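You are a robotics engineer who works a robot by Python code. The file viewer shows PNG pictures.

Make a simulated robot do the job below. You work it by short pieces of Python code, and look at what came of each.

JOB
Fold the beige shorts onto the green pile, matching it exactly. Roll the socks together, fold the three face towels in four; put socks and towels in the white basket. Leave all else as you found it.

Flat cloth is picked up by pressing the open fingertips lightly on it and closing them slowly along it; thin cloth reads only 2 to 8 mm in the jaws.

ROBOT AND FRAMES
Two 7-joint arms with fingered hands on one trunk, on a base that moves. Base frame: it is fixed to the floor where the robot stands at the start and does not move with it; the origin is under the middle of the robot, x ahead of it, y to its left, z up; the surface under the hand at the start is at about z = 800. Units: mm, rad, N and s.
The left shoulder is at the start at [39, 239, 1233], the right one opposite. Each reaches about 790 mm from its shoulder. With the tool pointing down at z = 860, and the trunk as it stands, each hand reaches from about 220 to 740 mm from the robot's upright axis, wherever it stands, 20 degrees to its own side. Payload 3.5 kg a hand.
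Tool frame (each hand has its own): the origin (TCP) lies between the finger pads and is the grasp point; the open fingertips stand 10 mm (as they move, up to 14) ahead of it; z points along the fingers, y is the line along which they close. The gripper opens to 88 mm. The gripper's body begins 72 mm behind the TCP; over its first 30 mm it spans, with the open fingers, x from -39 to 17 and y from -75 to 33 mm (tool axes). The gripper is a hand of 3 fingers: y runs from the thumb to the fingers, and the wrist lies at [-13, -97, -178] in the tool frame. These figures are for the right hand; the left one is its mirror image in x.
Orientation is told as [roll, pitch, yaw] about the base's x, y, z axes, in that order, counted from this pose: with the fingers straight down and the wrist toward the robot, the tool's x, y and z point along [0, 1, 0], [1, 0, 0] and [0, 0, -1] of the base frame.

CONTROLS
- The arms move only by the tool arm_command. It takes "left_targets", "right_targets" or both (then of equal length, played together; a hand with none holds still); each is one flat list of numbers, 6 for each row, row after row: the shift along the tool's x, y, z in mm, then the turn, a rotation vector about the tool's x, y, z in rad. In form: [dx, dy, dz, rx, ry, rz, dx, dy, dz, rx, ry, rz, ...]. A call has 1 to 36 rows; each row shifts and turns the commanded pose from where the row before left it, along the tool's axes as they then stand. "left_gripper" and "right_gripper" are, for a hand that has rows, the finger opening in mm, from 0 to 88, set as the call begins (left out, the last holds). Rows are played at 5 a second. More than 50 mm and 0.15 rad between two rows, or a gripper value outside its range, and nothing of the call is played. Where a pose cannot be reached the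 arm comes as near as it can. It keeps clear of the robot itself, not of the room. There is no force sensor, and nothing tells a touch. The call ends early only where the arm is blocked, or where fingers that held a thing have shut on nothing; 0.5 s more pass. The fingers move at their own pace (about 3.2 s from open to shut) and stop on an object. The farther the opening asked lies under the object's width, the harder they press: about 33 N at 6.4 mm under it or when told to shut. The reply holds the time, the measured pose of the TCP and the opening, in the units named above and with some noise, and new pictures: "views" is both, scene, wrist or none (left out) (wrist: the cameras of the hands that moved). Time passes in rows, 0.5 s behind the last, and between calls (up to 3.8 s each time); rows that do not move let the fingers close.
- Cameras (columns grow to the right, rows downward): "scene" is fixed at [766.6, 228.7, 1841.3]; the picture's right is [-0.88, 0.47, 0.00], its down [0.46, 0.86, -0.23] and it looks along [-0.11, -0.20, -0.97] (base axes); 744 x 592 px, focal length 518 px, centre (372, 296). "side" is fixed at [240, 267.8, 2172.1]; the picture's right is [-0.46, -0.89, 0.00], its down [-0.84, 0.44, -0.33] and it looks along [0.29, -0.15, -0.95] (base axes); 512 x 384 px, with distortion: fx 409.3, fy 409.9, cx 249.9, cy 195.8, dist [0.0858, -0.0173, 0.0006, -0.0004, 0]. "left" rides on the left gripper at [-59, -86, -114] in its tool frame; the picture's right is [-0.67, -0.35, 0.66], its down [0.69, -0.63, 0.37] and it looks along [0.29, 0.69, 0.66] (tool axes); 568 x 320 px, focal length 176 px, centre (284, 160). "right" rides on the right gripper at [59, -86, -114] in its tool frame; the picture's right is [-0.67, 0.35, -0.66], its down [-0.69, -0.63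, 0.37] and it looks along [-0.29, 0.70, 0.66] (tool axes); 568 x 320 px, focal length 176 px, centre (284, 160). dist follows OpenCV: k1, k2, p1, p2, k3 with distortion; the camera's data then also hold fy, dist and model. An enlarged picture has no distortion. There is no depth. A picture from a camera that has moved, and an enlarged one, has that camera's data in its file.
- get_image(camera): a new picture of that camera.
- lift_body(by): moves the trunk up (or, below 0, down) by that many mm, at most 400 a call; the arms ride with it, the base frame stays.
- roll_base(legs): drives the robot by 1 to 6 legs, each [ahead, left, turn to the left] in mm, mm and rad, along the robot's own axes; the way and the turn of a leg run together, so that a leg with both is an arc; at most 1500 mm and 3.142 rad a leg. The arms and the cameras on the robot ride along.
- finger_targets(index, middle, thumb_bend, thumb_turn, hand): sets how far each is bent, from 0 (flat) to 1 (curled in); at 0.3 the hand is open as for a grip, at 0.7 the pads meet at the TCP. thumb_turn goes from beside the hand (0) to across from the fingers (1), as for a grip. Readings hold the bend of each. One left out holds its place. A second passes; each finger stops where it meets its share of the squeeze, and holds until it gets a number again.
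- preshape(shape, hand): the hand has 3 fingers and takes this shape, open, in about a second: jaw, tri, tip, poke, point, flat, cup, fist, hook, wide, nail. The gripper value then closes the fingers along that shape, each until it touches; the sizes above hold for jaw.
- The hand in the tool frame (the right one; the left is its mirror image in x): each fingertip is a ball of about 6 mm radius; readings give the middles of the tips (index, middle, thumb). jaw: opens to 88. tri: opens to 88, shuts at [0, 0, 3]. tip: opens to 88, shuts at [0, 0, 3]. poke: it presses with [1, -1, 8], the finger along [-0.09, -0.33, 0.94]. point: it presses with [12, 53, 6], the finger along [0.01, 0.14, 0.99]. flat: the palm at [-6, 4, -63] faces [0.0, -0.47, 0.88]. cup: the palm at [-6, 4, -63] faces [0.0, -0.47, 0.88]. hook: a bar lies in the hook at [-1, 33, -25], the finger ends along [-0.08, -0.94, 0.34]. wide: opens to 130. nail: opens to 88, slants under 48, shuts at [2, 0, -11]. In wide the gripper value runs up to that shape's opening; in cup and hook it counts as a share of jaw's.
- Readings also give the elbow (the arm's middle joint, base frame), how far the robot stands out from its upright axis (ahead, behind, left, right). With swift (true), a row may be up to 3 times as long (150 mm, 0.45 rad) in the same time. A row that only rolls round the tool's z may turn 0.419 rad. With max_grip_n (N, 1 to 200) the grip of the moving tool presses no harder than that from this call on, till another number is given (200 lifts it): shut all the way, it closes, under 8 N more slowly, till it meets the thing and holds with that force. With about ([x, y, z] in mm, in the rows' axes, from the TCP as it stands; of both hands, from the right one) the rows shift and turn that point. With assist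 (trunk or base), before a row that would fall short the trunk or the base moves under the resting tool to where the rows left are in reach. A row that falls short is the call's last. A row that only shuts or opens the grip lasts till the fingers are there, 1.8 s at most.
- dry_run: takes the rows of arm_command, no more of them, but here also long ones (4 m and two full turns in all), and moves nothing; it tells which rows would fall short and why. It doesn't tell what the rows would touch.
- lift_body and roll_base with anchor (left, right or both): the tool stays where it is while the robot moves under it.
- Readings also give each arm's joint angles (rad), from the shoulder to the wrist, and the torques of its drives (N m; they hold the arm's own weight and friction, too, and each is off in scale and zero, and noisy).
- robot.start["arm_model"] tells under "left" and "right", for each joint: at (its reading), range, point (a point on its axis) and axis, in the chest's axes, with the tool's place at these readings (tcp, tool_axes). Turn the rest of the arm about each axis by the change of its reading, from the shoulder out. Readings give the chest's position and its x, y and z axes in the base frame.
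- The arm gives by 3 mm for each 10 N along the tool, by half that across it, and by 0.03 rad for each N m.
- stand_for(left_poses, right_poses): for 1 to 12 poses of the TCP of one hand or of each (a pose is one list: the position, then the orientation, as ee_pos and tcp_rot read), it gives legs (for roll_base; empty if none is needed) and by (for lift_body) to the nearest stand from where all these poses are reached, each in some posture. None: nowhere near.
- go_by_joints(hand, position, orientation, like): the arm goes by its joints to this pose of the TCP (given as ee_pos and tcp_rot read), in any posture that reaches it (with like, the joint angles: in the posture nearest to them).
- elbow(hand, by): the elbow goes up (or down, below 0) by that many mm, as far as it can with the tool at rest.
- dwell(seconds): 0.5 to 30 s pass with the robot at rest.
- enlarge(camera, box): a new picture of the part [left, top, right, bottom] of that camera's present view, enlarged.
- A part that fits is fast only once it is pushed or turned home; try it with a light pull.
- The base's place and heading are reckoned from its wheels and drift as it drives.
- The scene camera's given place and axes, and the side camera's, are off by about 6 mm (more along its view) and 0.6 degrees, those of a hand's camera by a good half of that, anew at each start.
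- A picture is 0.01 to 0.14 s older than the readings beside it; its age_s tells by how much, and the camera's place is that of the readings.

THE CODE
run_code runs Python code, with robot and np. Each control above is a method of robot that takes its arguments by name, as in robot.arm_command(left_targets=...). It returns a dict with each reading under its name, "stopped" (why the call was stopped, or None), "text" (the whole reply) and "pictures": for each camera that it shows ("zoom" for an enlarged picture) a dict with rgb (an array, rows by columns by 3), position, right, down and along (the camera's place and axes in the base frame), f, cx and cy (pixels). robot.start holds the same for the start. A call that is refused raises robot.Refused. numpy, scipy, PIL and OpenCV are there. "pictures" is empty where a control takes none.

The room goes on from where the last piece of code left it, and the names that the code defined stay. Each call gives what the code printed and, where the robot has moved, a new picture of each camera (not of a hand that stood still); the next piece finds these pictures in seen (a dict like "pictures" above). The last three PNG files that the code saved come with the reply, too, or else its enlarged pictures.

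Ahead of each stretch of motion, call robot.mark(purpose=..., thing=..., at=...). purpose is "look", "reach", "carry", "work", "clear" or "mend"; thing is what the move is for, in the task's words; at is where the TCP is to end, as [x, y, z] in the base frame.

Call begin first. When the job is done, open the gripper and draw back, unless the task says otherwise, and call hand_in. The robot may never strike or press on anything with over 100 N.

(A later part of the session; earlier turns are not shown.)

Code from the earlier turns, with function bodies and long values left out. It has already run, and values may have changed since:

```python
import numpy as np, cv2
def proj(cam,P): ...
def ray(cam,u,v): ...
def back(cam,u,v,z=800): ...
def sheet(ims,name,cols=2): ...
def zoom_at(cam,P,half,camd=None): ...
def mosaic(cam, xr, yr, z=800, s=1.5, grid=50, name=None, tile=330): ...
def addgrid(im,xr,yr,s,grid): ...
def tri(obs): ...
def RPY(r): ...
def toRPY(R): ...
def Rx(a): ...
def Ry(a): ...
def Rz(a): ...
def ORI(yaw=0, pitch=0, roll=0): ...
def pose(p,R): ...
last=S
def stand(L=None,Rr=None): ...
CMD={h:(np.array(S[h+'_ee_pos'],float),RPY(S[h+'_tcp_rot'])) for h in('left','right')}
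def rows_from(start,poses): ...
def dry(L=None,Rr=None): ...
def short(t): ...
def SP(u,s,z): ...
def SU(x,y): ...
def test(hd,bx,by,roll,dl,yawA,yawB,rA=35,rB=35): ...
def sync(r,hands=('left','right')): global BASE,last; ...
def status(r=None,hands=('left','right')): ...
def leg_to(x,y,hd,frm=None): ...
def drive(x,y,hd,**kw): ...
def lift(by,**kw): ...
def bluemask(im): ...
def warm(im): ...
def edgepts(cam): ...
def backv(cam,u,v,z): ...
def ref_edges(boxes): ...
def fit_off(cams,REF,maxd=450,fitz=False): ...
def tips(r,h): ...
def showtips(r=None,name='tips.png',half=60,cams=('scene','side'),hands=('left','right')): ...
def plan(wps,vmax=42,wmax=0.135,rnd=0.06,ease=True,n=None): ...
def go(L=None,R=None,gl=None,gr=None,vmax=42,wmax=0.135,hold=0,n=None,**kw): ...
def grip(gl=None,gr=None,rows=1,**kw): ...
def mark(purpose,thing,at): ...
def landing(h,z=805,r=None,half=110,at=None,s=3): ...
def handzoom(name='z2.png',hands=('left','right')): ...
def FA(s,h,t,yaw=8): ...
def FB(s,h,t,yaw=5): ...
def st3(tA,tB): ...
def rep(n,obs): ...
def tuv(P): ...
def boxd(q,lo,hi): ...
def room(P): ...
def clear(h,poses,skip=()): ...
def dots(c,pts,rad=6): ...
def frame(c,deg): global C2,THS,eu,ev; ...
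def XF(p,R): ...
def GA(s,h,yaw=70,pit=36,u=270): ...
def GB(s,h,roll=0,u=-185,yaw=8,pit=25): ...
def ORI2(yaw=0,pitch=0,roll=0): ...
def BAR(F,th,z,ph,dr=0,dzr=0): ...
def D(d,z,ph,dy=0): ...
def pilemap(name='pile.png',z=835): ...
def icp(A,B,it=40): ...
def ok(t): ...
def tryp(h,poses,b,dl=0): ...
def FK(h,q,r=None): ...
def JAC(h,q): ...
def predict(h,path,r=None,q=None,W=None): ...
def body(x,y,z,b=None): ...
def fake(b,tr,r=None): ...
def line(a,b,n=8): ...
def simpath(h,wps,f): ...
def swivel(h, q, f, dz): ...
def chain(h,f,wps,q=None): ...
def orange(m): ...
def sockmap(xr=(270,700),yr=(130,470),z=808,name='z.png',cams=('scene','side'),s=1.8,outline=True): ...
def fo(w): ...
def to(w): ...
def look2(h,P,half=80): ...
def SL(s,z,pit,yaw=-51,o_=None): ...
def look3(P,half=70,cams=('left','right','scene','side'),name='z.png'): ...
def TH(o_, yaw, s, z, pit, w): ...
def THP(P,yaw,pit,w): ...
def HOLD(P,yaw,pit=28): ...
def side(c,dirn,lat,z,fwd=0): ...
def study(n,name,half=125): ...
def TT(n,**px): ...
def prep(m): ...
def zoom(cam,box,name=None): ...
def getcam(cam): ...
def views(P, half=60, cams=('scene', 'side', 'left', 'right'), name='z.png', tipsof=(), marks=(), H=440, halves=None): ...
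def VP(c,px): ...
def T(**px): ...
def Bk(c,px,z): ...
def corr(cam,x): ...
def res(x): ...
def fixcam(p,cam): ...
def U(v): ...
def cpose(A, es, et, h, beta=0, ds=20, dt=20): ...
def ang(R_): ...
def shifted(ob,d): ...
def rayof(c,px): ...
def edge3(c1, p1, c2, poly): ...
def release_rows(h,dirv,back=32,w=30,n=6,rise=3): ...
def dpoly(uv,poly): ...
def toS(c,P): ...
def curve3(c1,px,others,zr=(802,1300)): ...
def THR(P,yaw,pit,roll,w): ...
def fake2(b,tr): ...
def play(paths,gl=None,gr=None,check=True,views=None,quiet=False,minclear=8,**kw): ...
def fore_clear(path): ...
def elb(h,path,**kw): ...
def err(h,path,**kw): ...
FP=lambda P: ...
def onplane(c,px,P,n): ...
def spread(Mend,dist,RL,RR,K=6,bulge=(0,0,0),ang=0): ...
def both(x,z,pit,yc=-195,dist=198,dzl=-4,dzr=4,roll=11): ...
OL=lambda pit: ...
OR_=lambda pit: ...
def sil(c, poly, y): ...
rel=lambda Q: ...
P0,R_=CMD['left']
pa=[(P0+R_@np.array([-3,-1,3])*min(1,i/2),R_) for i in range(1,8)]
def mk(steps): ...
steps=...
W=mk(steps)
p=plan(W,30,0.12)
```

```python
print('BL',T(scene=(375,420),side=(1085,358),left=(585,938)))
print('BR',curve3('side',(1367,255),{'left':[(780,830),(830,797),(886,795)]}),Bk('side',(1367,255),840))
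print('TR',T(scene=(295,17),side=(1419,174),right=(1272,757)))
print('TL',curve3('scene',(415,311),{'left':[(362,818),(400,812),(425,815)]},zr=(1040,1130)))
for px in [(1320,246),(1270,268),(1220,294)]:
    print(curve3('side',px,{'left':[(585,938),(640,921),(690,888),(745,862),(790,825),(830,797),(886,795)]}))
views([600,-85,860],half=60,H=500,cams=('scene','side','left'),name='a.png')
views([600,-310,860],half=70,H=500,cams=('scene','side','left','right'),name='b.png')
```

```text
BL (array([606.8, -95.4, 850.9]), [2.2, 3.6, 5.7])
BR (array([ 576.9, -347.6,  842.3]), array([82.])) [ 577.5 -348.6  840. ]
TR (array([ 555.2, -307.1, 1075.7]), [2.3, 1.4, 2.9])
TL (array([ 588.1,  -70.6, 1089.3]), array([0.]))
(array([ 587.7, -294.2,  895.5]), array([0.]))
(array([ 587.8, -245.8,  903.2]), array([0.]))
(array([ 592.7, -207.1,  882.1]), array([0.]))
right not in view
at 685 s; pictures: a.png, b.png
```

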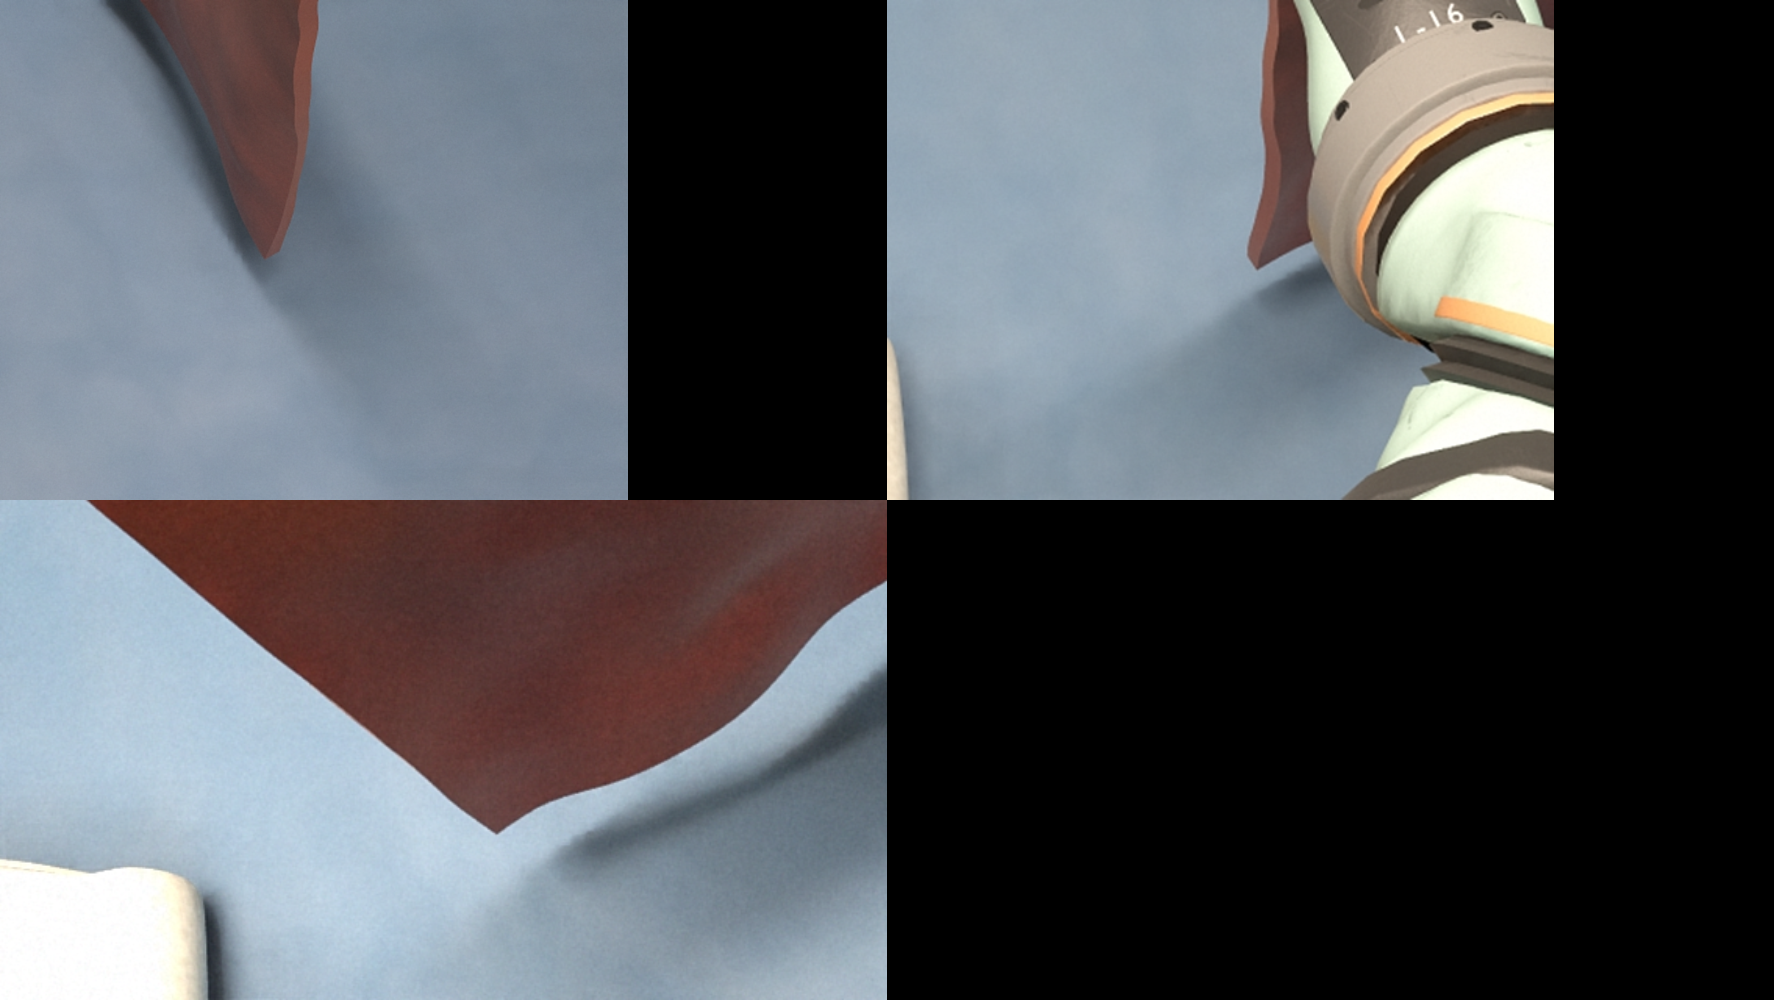

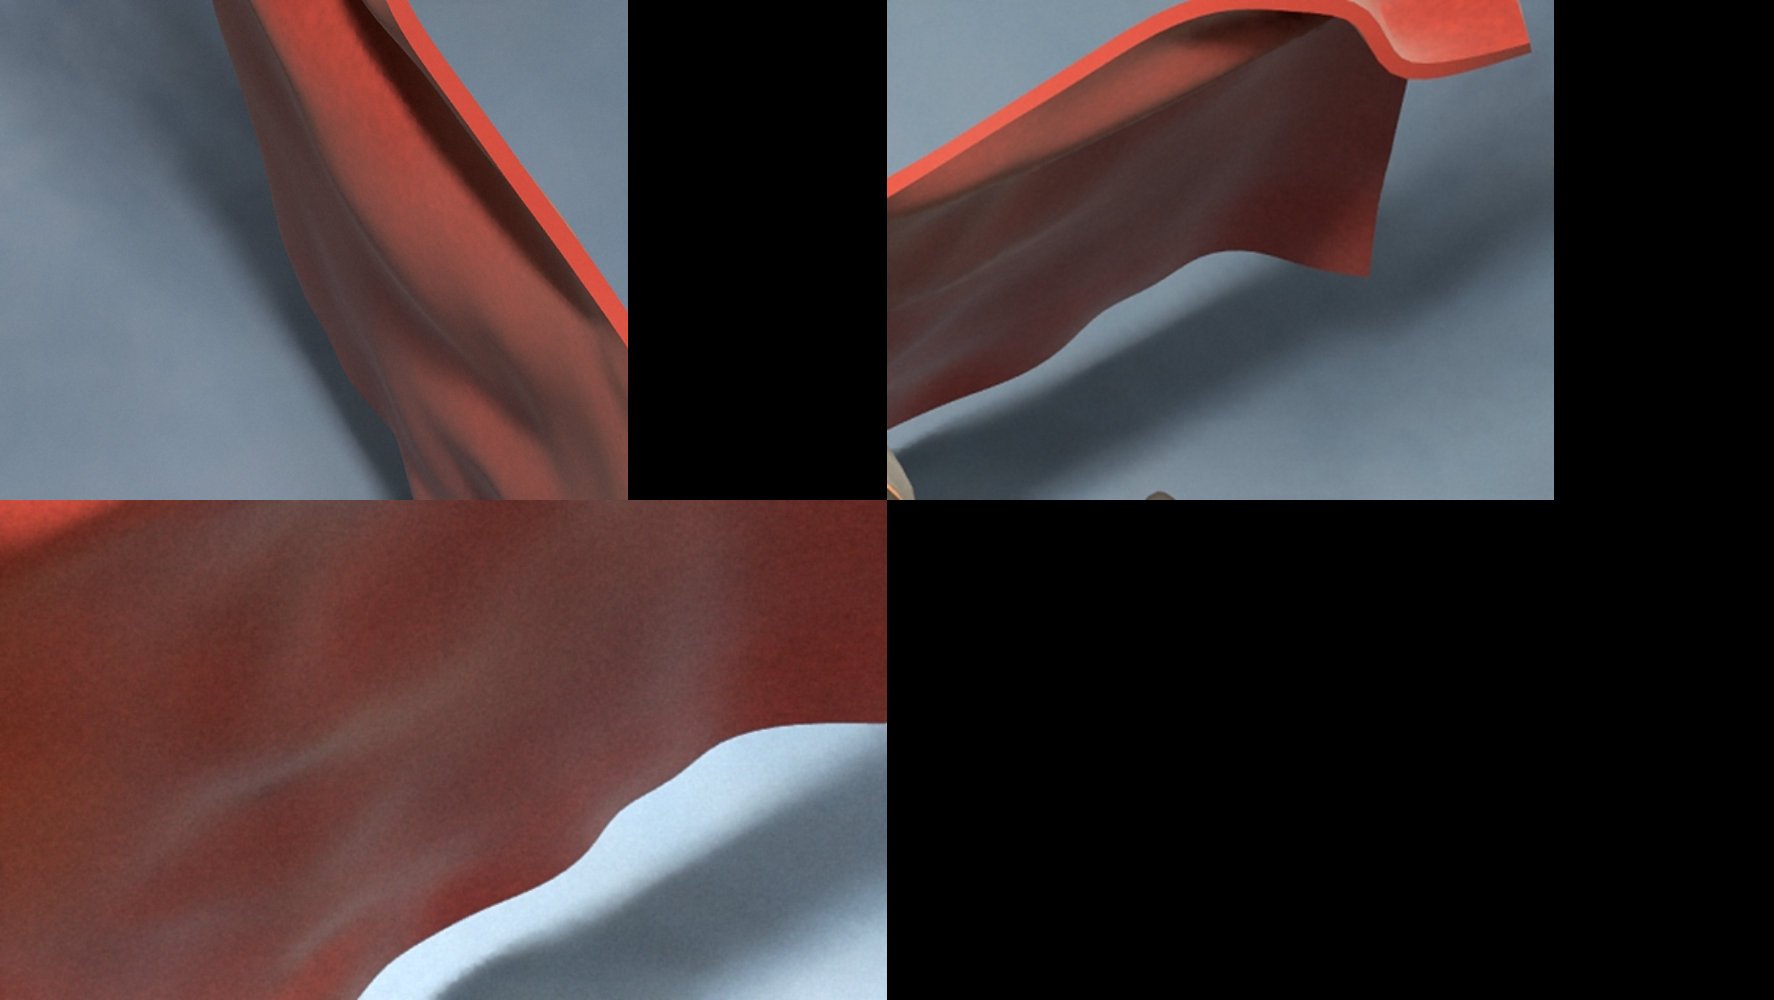

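```python
def rb(x,z,pl,orr,dx,dz,yl=-86,dist=226):
    return ((x,yl,z),ORI(-2,pl,-11)),((x+dx,yl-dist,z+dz),ORI(*orr))
seq=[(578,1064,22,(90,62,52),0,-34),(648,1022,23,(90,60,50),0,-33),(720,932,25,(90,56,48),0,-32)]
W={'left':[rb(*s)[0] for s in seq],'right':[rb(*s)[1] for s in seq]}
p=plan(W,[16,30,26],0.1); print(len(p['left']))
for h in p: print(h,err(h,p[h]),elb(h,p[h]),clear(h,p[h]))
mark('work','red face towel',(625,-86,822))
r=play(p)
views([665,-205,830],half=170,H=500)
```

```text
12
left 0.3 ('elbow end', [444.0, 82.0, 1278.0], 'q', [2.41, 0.6, -2.48, 1.89, 0.61, -0.91, 3.0], 'min clear', [('yellow', (166, 11, 'w')), ('white', (167, 11, 'w'))]) (167, 11, 'palm', 'table')
right 0.4 ('elbow end', [482.0, -481.0, 1020.0], 'q', [1.47, 0.65, -2.02, 0.42, 0.13, 1.94, 1.29], 'min clear', [('table2', (27, 11, 'w')), ('table', (52, 11, 'w'))]) (27, 11, 'wrist', 'table2')
t 689.0 stopped None base [101.8, -169.1, 0.014] chest [139.3, -163.4, 1090.5]
left [719.9, -86.3, 931.8] err [-0.1 -0.3 -0.2] rpy [-12.  -24.4   2.7] w 0.0 elbow [457.0, 171.0, 1215.0] tips [[-6.1, 0.6, 2.7], [7.4, 0.8, 5.3], [-2.3, -7.6, 3.1]]
right [718.2, -312.1, 898.7] err [-1.8 -0.1 -1.3] rpy [ 63.7 -33.9  41.7] w 0.0 elbow [479.0, -496.0, 1033.0] tips [[6.2, 4.6, 3.8], [-9.6, 2.7, 3.7], [-0.6, -6.1, 3.6]]
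at 689 s; pictures: scene, right, left, side, z.png
```

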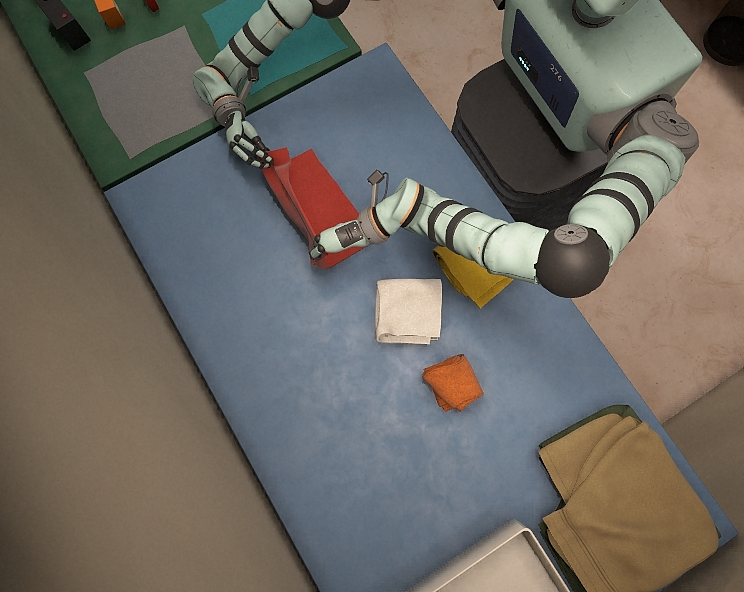

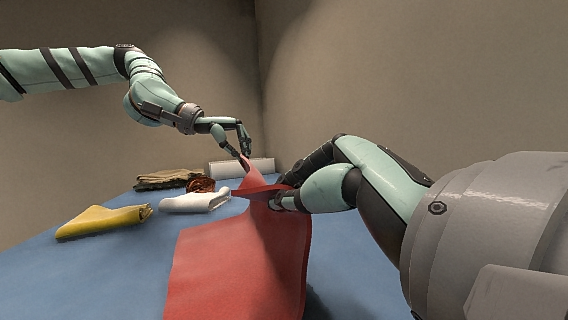

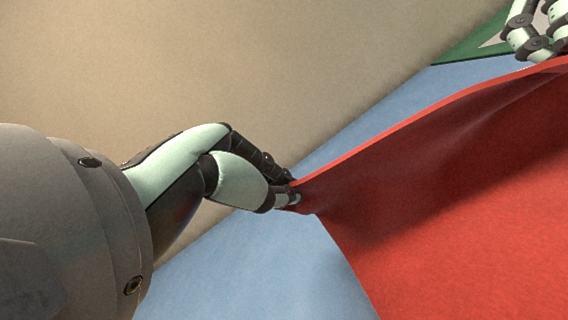

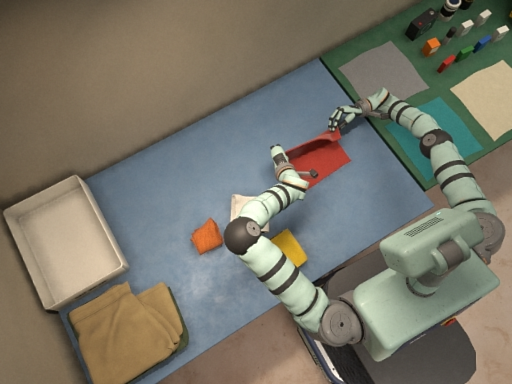

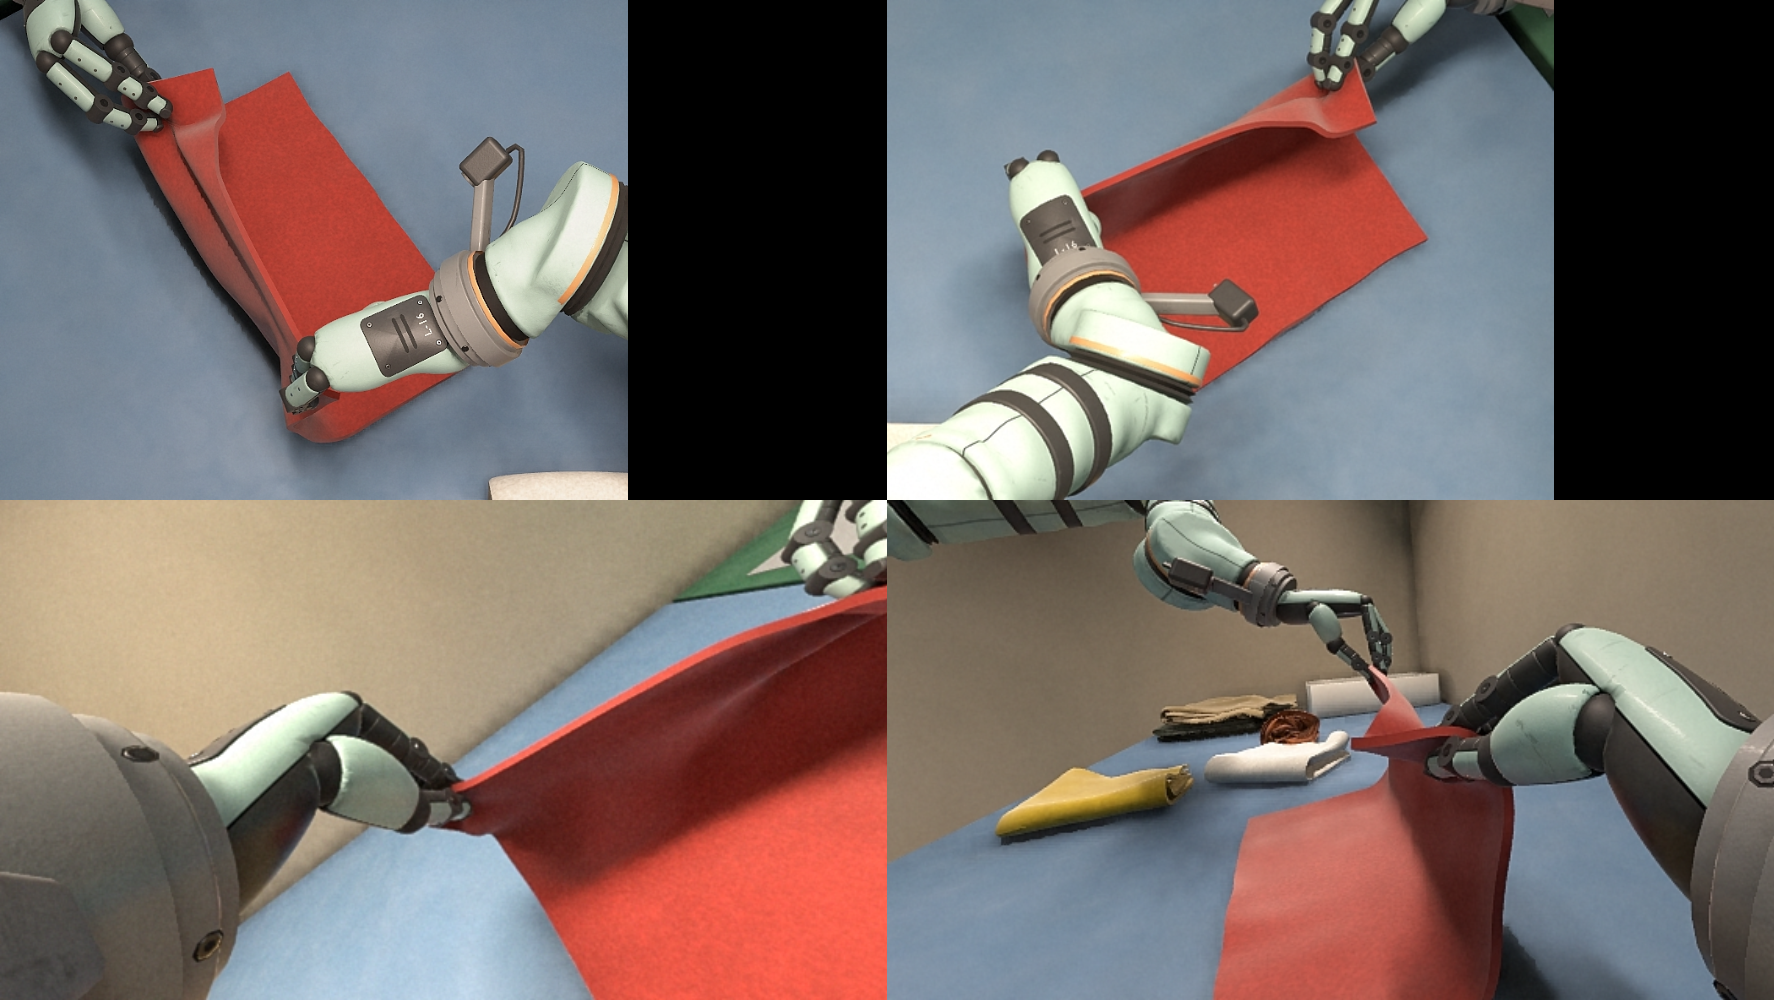

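```python
print('NR',Bk('scene',(291,73),804),Bk('side',(1427,238),804))
print('NL',Bk('right',(1249,820),804),'near edge',Bk('scene',(433,273),804),Bk('side',(1200,388),804),Bk('side',(1310,315),804))
print('left edge',Bk('scene',(458,374),804),Bk('scene',(380,420),804),Bk('scene',(335,441),806),Bk('left',(594,1000),804))
print('right edge',Bk('scene',(226,104),804),Bk('side',(1358,137),804))
Q=T(scene=(213,69),side=(1376,123),right=(1353,744)); Pm=np.array(last['right_ee_pos']); print('TR',Q,(CMD['right'][1].T@(Q[0]-Pm)).round(1))
views([718,-85,930],half=35,H=500,cams=('scene','left','right'),tipsof=('left',))
```

```text
NR [ 616.1 -346.8  804. ] [ 616.8 -345.4  804. ]
NL [593.6 -97.6 804. ] near edge [ 597.8 -163.4  804. ] [ 593.7 -149.3  804. ] [ 605.  -243.3  804. ]
left edge [617.2 -90.  804. ] [679.4 -86.1 804. ] [713.3 -86.7 806. ] [671.5 -83.5 804. ]
right edge [ 667.9 -347.   804. ] [ 705.7 -343.7  804. ]
TR (array([ 675.9, -315.1,  907.5]), [1.5, 1.8, 2.2]) [ 34.8 -22.9  11.8]
at 689 s; pictures: z.png
```

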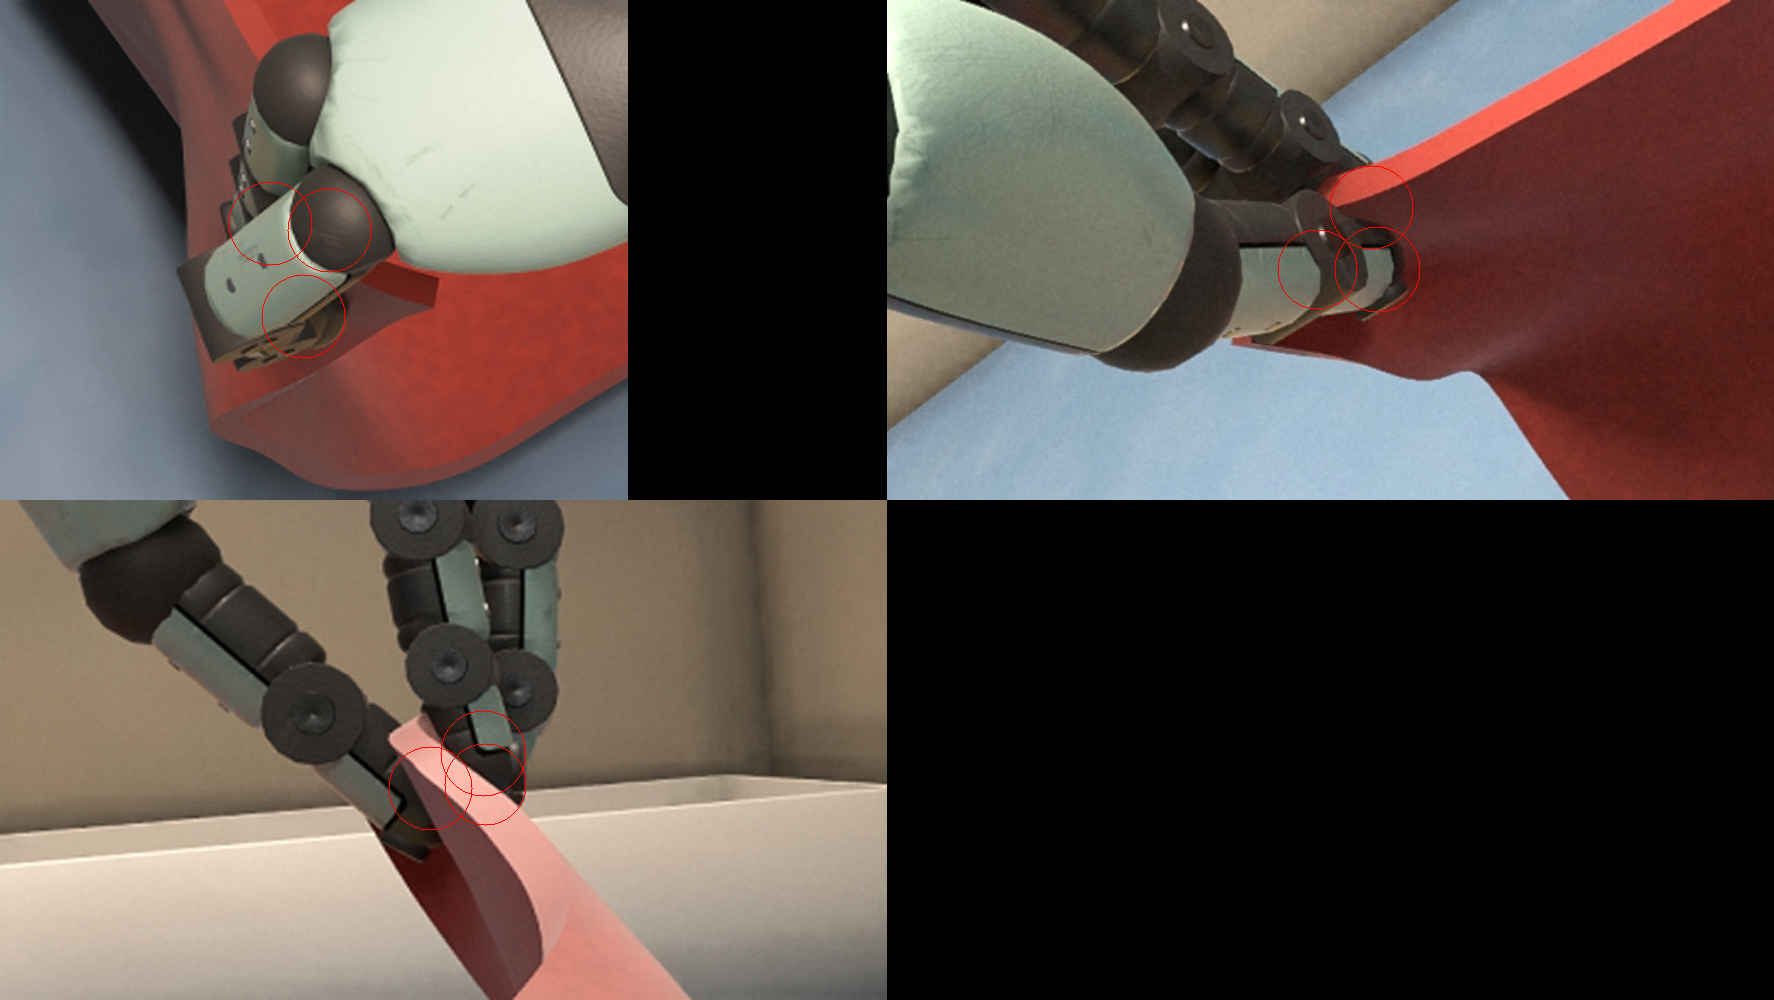

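```python
WL=[((708,-97,915),ORI(0,24,-11)),((680,-103,886),ORI(2,25,-11)),((640,-106,855),ORI(3,29,-11)),((608,-108,823),ORI(4,34,-11))]
WR=[((726,-319,884),ORI(92,46,40)),((716,-324,862),ORI(93,40,30)),((684,-327,839),ORI(94,36,16)),((659,-329,822),ORI(95,35,6))]
p=plan({'left':WL,'right':WR},[18,20,20,15],0.1); print(len(p['left']))
for h in p: print(h,err(h,p[h]),elb(h,p[h]),clear(h,p[h]))
print(dry(L=p['left'],Rr=p['right'])[:200])
mark('work','red face towel',WL[-1][0])
r=play(p)
views([665,-215,810],half=160,H=500)
```

```text
12
left 0.2 ('elbow end', [474.0, 168.0, 1029.0], 'q', [1.48, 0.68, -1.75, 2.12, 0.66, -2.11, 2.94], 'min clear', [('yellow', (37, 11, 'w')), ('table', (57, 11, 'w'))]) (48, 11, 'ring', 'table')
right 71.9 ('elbow end', [470.0, -397.0, 953.0], 'q', [1.34, 0.33, -1.83, 0.03, -0.92, 2.72, 0.13], 'min clear', [('table', (-11, 11, 'w')), ('table2', (0, 11, 'w'))]) (28, 0, 'wrist', 'table2')
right hand would fall short: row 2, 3, 4, 6, 7, 8, 9, 10, 11 (row 2: the arm is stretched; short by 4.0 mm and 0.035 rad; another posture of the arm reaches the last pose; with assist the robot looks 
Traceback (most recent call last):
  File "code320", line 7, in <module>
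    r=play(p)
  File "code234", line 9, in play
    if e[-1][0][1][0]<minclear: raise RuntimeError('clearance %s %s'%(h,e))
                                ^^^^^^^^^^^^^^^^^^^^^^^^^^^^^^^^^^^^^^^^^^^
RuntimeError: clearance right ('elbow end', [470.0, -397.0, 953.0], 'q', [1.34, 0.33, -1.83, 0.03, -0.92, 2.72, 0.13], 'min clear', [('table', (-11, 11, 'w')), ('table2', (0, 11, 'w'))])
at 689 s; pictures: scene, side
```

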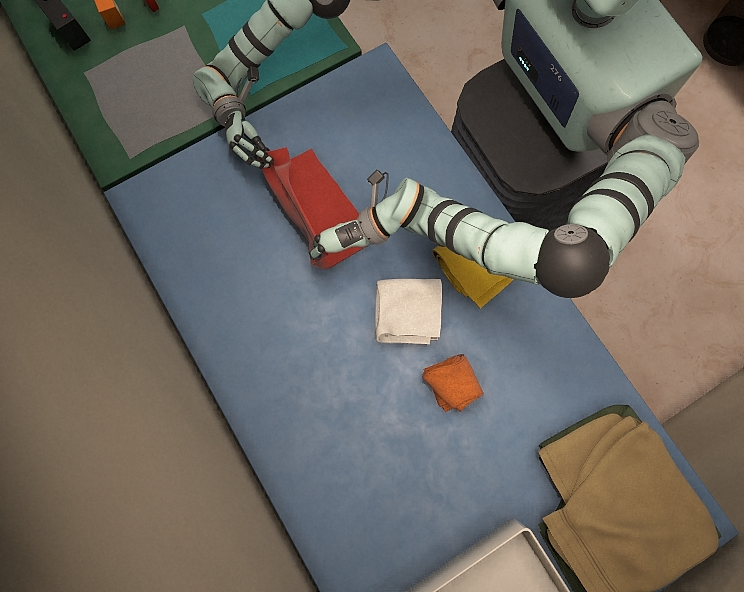

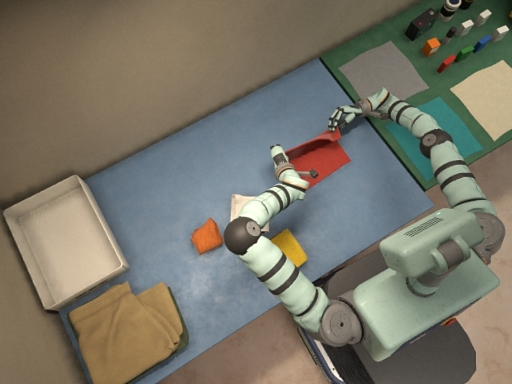

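```python
WR=[((724,-319,884),ORI(82,46,34)),((715,-324,862),ORI(80,39,22)),((684,-327,839),ORI(84,36,12)),((659,-329,822),ORI(90,35,5))]
p=plan({'left':WL,'right':WR},[18,20,20,15],0.1); print(len(p['left']))
ok=True
for h in p:
    e=err(h,p[h]); print(h,e,elb(h,p[h]),clear(h,p[h])); ok&=e<2
print(np.array([q for q,_ in predict('right',p['right'])])[::2,3].round(2))
if ok:
    mark('work','red face towel',WL[-1][0])
    r=play(p)
    views([665,-215,810],half=160,H=500)
```

```text
13
left 0.2 ('elbow end', [474.0, 168.0, 1029.0], 'q', [1.48, 0.68, -1.75, 2.12, 0.66, -2.11, 2.94], 'min clear', [('yellow', (37, 12, 'w')), ('table', (57, 12, 'w'))]) (48, 12, 'ring', 'table')
right 0.2 ('elbow end', [457.0, -561.0, 1085.0], 'q', [1.57, 1.0, -2.0, 1.15, -0.01, 1.34, 0.65], 'min clear', [('table2', (29, 0, 'w')), ('table', (54, 0, 'w'))]) (29, 0, 'wrist', 'table2')
[0.47 0.59 0.74 0.91 1.06 1.12 1.15]
t 692.1 stopped None base [101.9, -169.1, 0.014] chest [138.7, -163.5, 1091.2]
left [607.3, -107.1, 822.7] err [-0.7  0.9 -0.3] rpy [-13.1 -33.1  11.2] w 0.0 elbow [459.0, 182.0, 1003.0] tips [[-6.1, 0.6, 2.7], [7.4, 0.8, 5.3], [-2.3, -7.6, 3.1]]
right [655.3, -329.0, 820.7] err [-3.7  0.  -1.3] rpy [  6.2 -34.8  86.4] w 0.0 elbow [453.0, -563.0, 1091.0] tips [[6.7, 4.5, 4.2], [-9.4, 4.6, 3.2], [0.0, -5.1, 4.2]]
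at 692 s; pictures: scene, right, left, side, z.png
```

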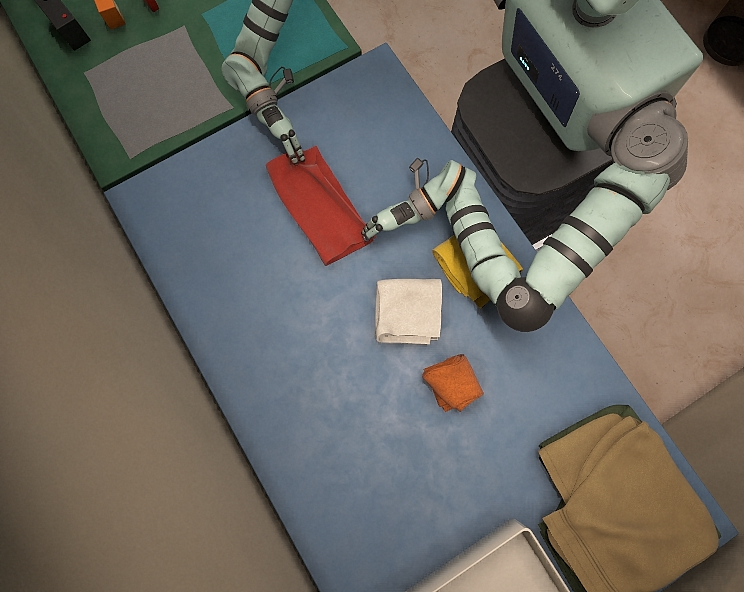

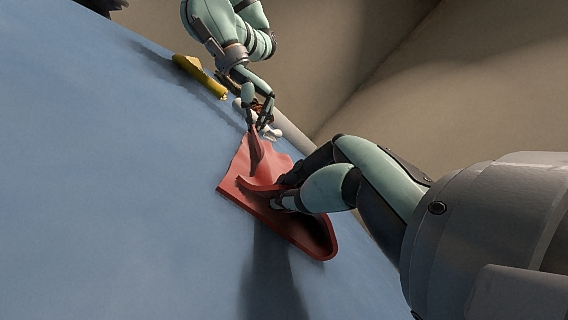

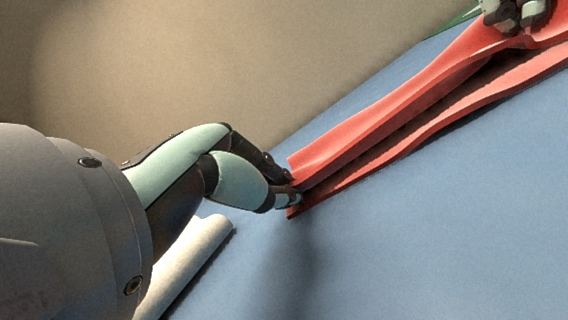

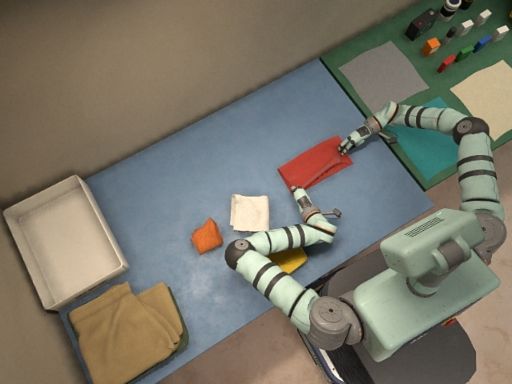

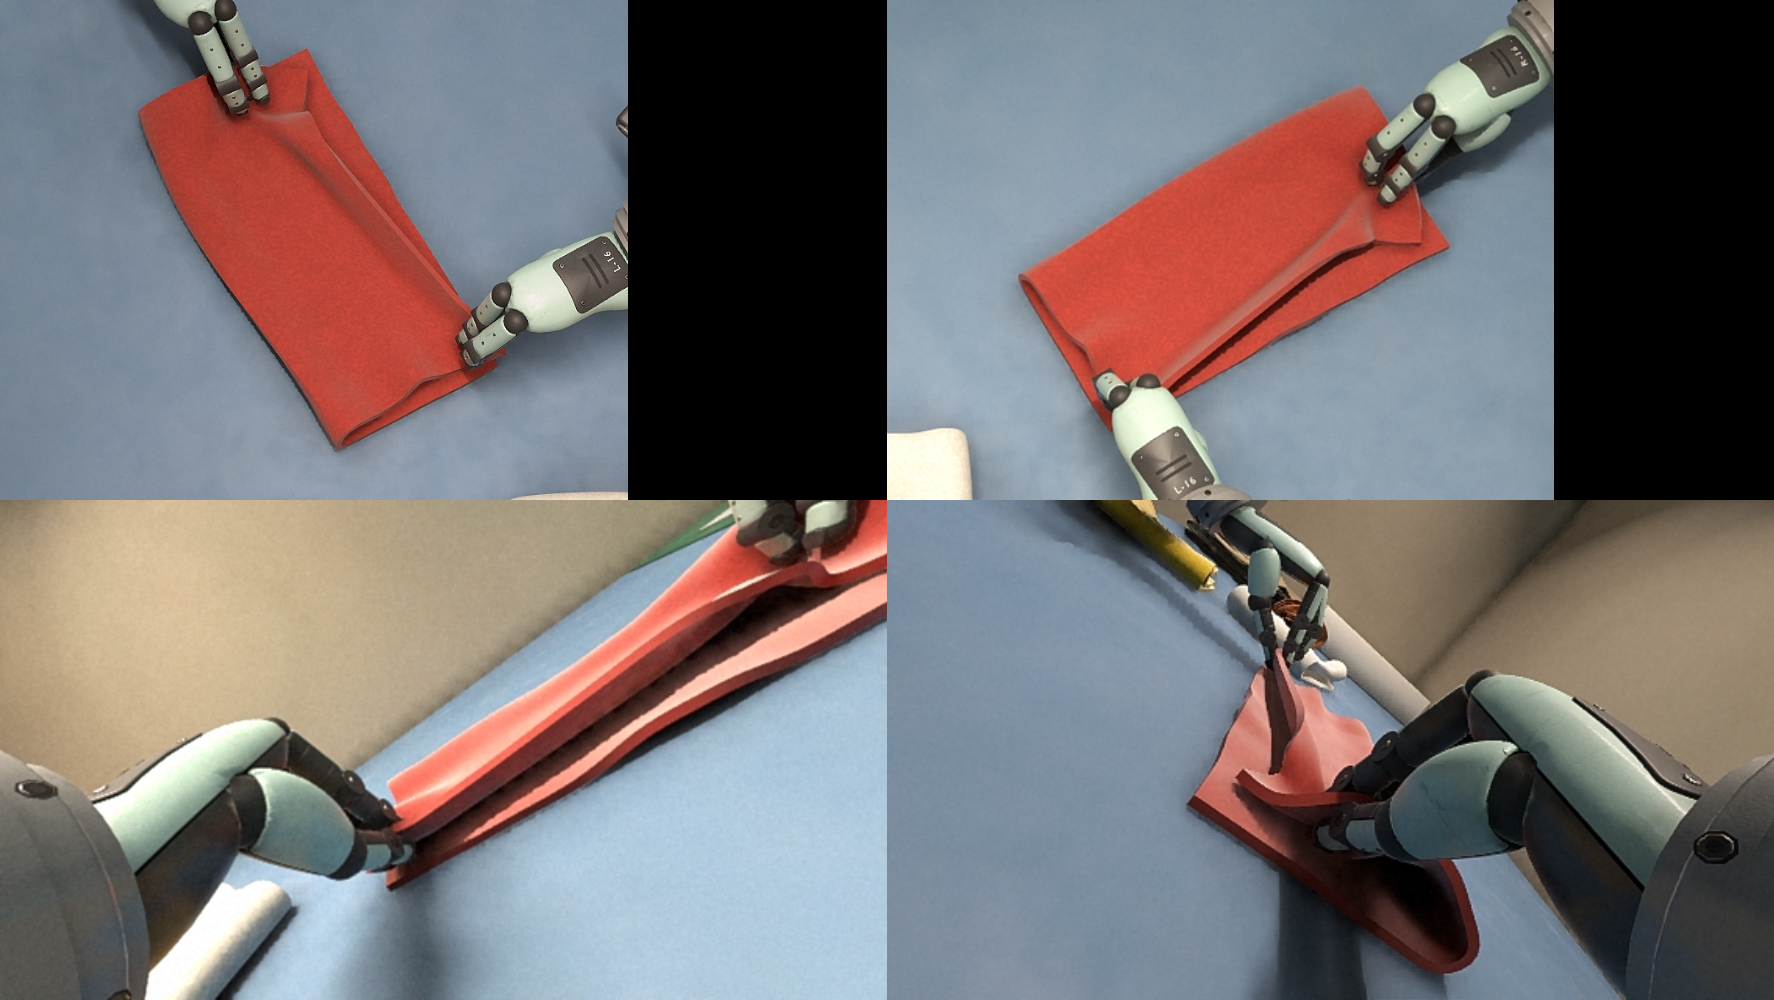

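```python
pa={'left':release_rows('left',U([-0.72,0.69,0]),back=27,w=30,n=6,rise=3),'right':release_rows('right',U([-0.1,-1,0]),back=30,w=30,n=6,rise=3)}
for h in pa: print(elb(h,pa[h])[4:],err(h,pa[h]))
mark('clear','red face towel',pa['left'][-1][0])
r=play(pa,gl=30,gr=30,quiet=True)
pl=CMD['left'][0]; pr=CMD['right'][0]
WL=[(pl+[-8,6,48],ORI(-4,28,-10)),((630,-125,915),ORI(-48,12,-4)),((662,-188,900),ORI(-84,0,0))]
WR=[(pr+[-3,-12,48],ORI(88,33,4)),((625,-450,960),ORI(62,28,0)),((570,-560,1010),ORI(35,25,0))]
p=plan({'left':WL,'right':WR},38,0.135); print(len(p['left']))
for h in p: print(h,err(h,p[h]),elb(h,p[h]),clear(h,p[h]))
mark('reach','red face towel',(668,-205,814))
r=play(p,gl=64,gr=40)
views([665,-215,810],half=160,H=500)
```

```text
('min clear', [('yellow', (38, 5, 'w')), ('table', (59, 0, 'w'))]) 0.1
('min clear', [('table2', (38, 0, 'w')), ('table', (61, 0, 'w'))]) 0.1
15
left 0.3 ('elbow end', [488.0, 123.0, 1157.0], 'q', [1.91, 0.66, -1.71, 1.33, 2.53, -0.84, -0.52], 'min clear', [('yellow', (46, 0, 'w')), ('table', (78, 0, 'w'))]) (68, 0, 'palm', 'table')
right 0.1 ('elbow end', [158.0, -689.0, 1155.0], 'q', [2.18, 2.21, -2.06, 2.01, -0.87, 0.65, 2.1], 'min clear', [('table2', (55, 0, 'w')), ('table', (82, 0, 'w'))]) (49, 0, 'cam', 'table2')
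t 697.9 stopped None base [101.8, -169.1, 0.014] chest [138.0, -164.4, 1090.9]
left [660.9, -188.1, 899.6] err [-1.1 -0.1 -0.4] rpy [ -0.2   0.2 -84.2] w 65.3 elbow [487.0, 133.0, 1137.0] tips [[-5.2, 37.8, 4.1], [9.0, 38.1, 4.9], [-0.7, -38.9, 3.3]]
right [568.1, -559.7, 1008.5] err [-1.9  0.3 -1.5] rpy [  0.  -25.   34.7] w 38.8 elbow [154.0, -686.0, 1169.0] tips [[5.4, 25.7, 3.0], [-8.9, 25.9, 2.8], [0.2, -26.1, 2.9]]
at 698 s; pictures: scene, right, left, side, z.png
```

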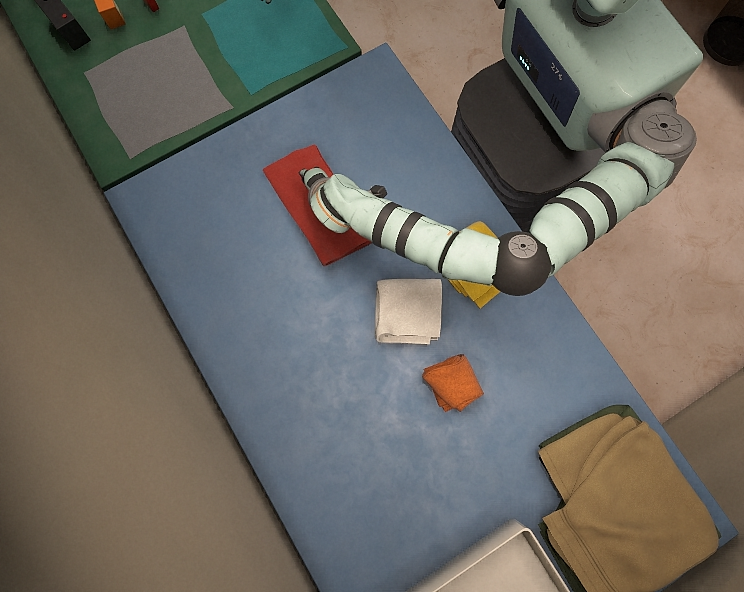

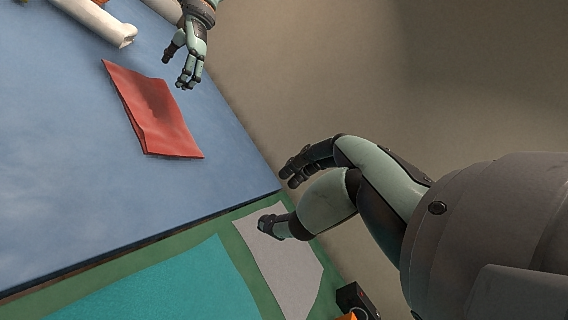

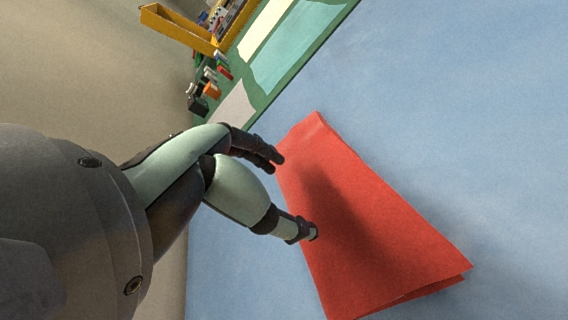

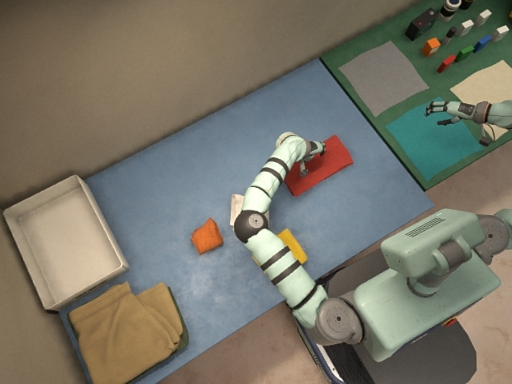

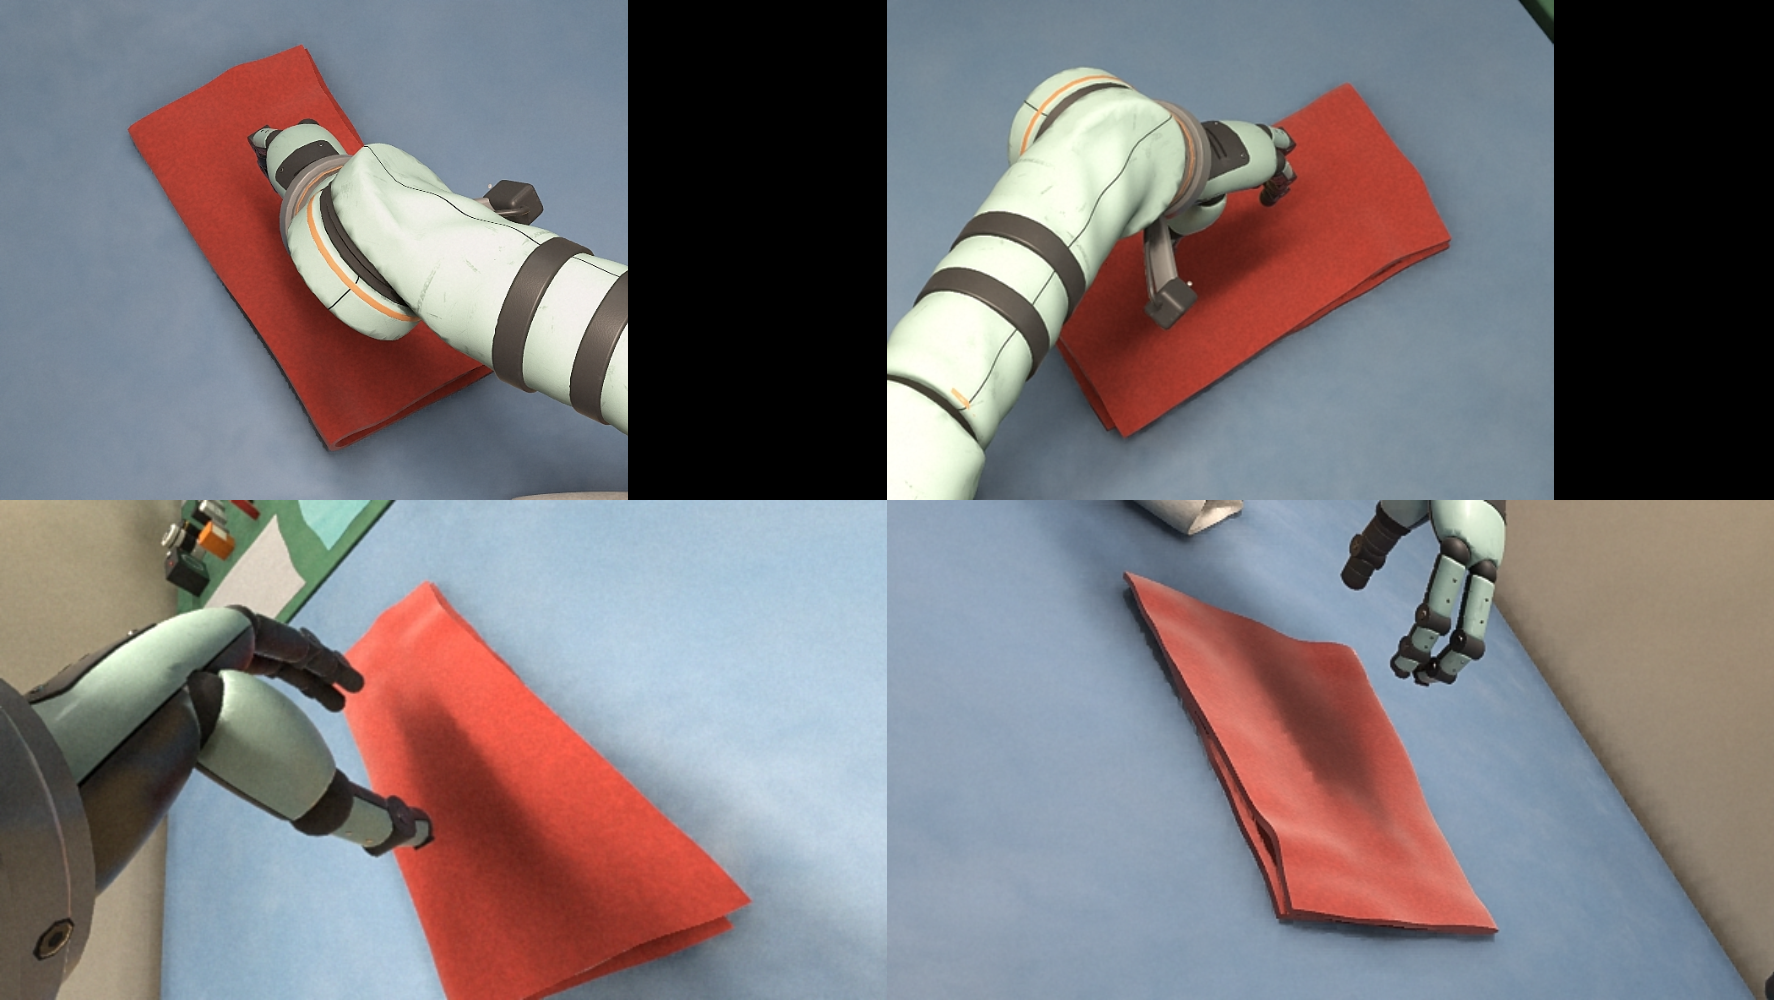

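```python
c={'FL':Bk('scene',(335,449),808),'FR':Bk('scene',(128,131),808),'FR2':Bk('side',(1349,83),808),'NR':Bk('scene',(303,45),808),'NR2':Bk('side',(1449,243),807),'NLtop':Bk('side',(1125,436),809),'NLtop2':Bk('left',(751,902),809),'NLbot':Bk('left',(732,927),803)}
for k,v in c.items(): print(k,v)
views([790,645,840],half=215,H=500,cams=('scene','side'))
```

```text
FL [714.2 -93.7 808. ]
FR [ 735.1 -350.1  808. ]
FR2 [ 731.8 -349.2  808. ]
NR [ 606.6 -351.5  808. ]
NR2 [ 605.4 -346.7  807. ]
NLtop [587.2 -98.6 809. ]
NLtop2 [589.8 -99.6 809. ]
NLbot [600.3 -94.8 803. ]
scene not in view
at 698 s; pictures: z.png
```

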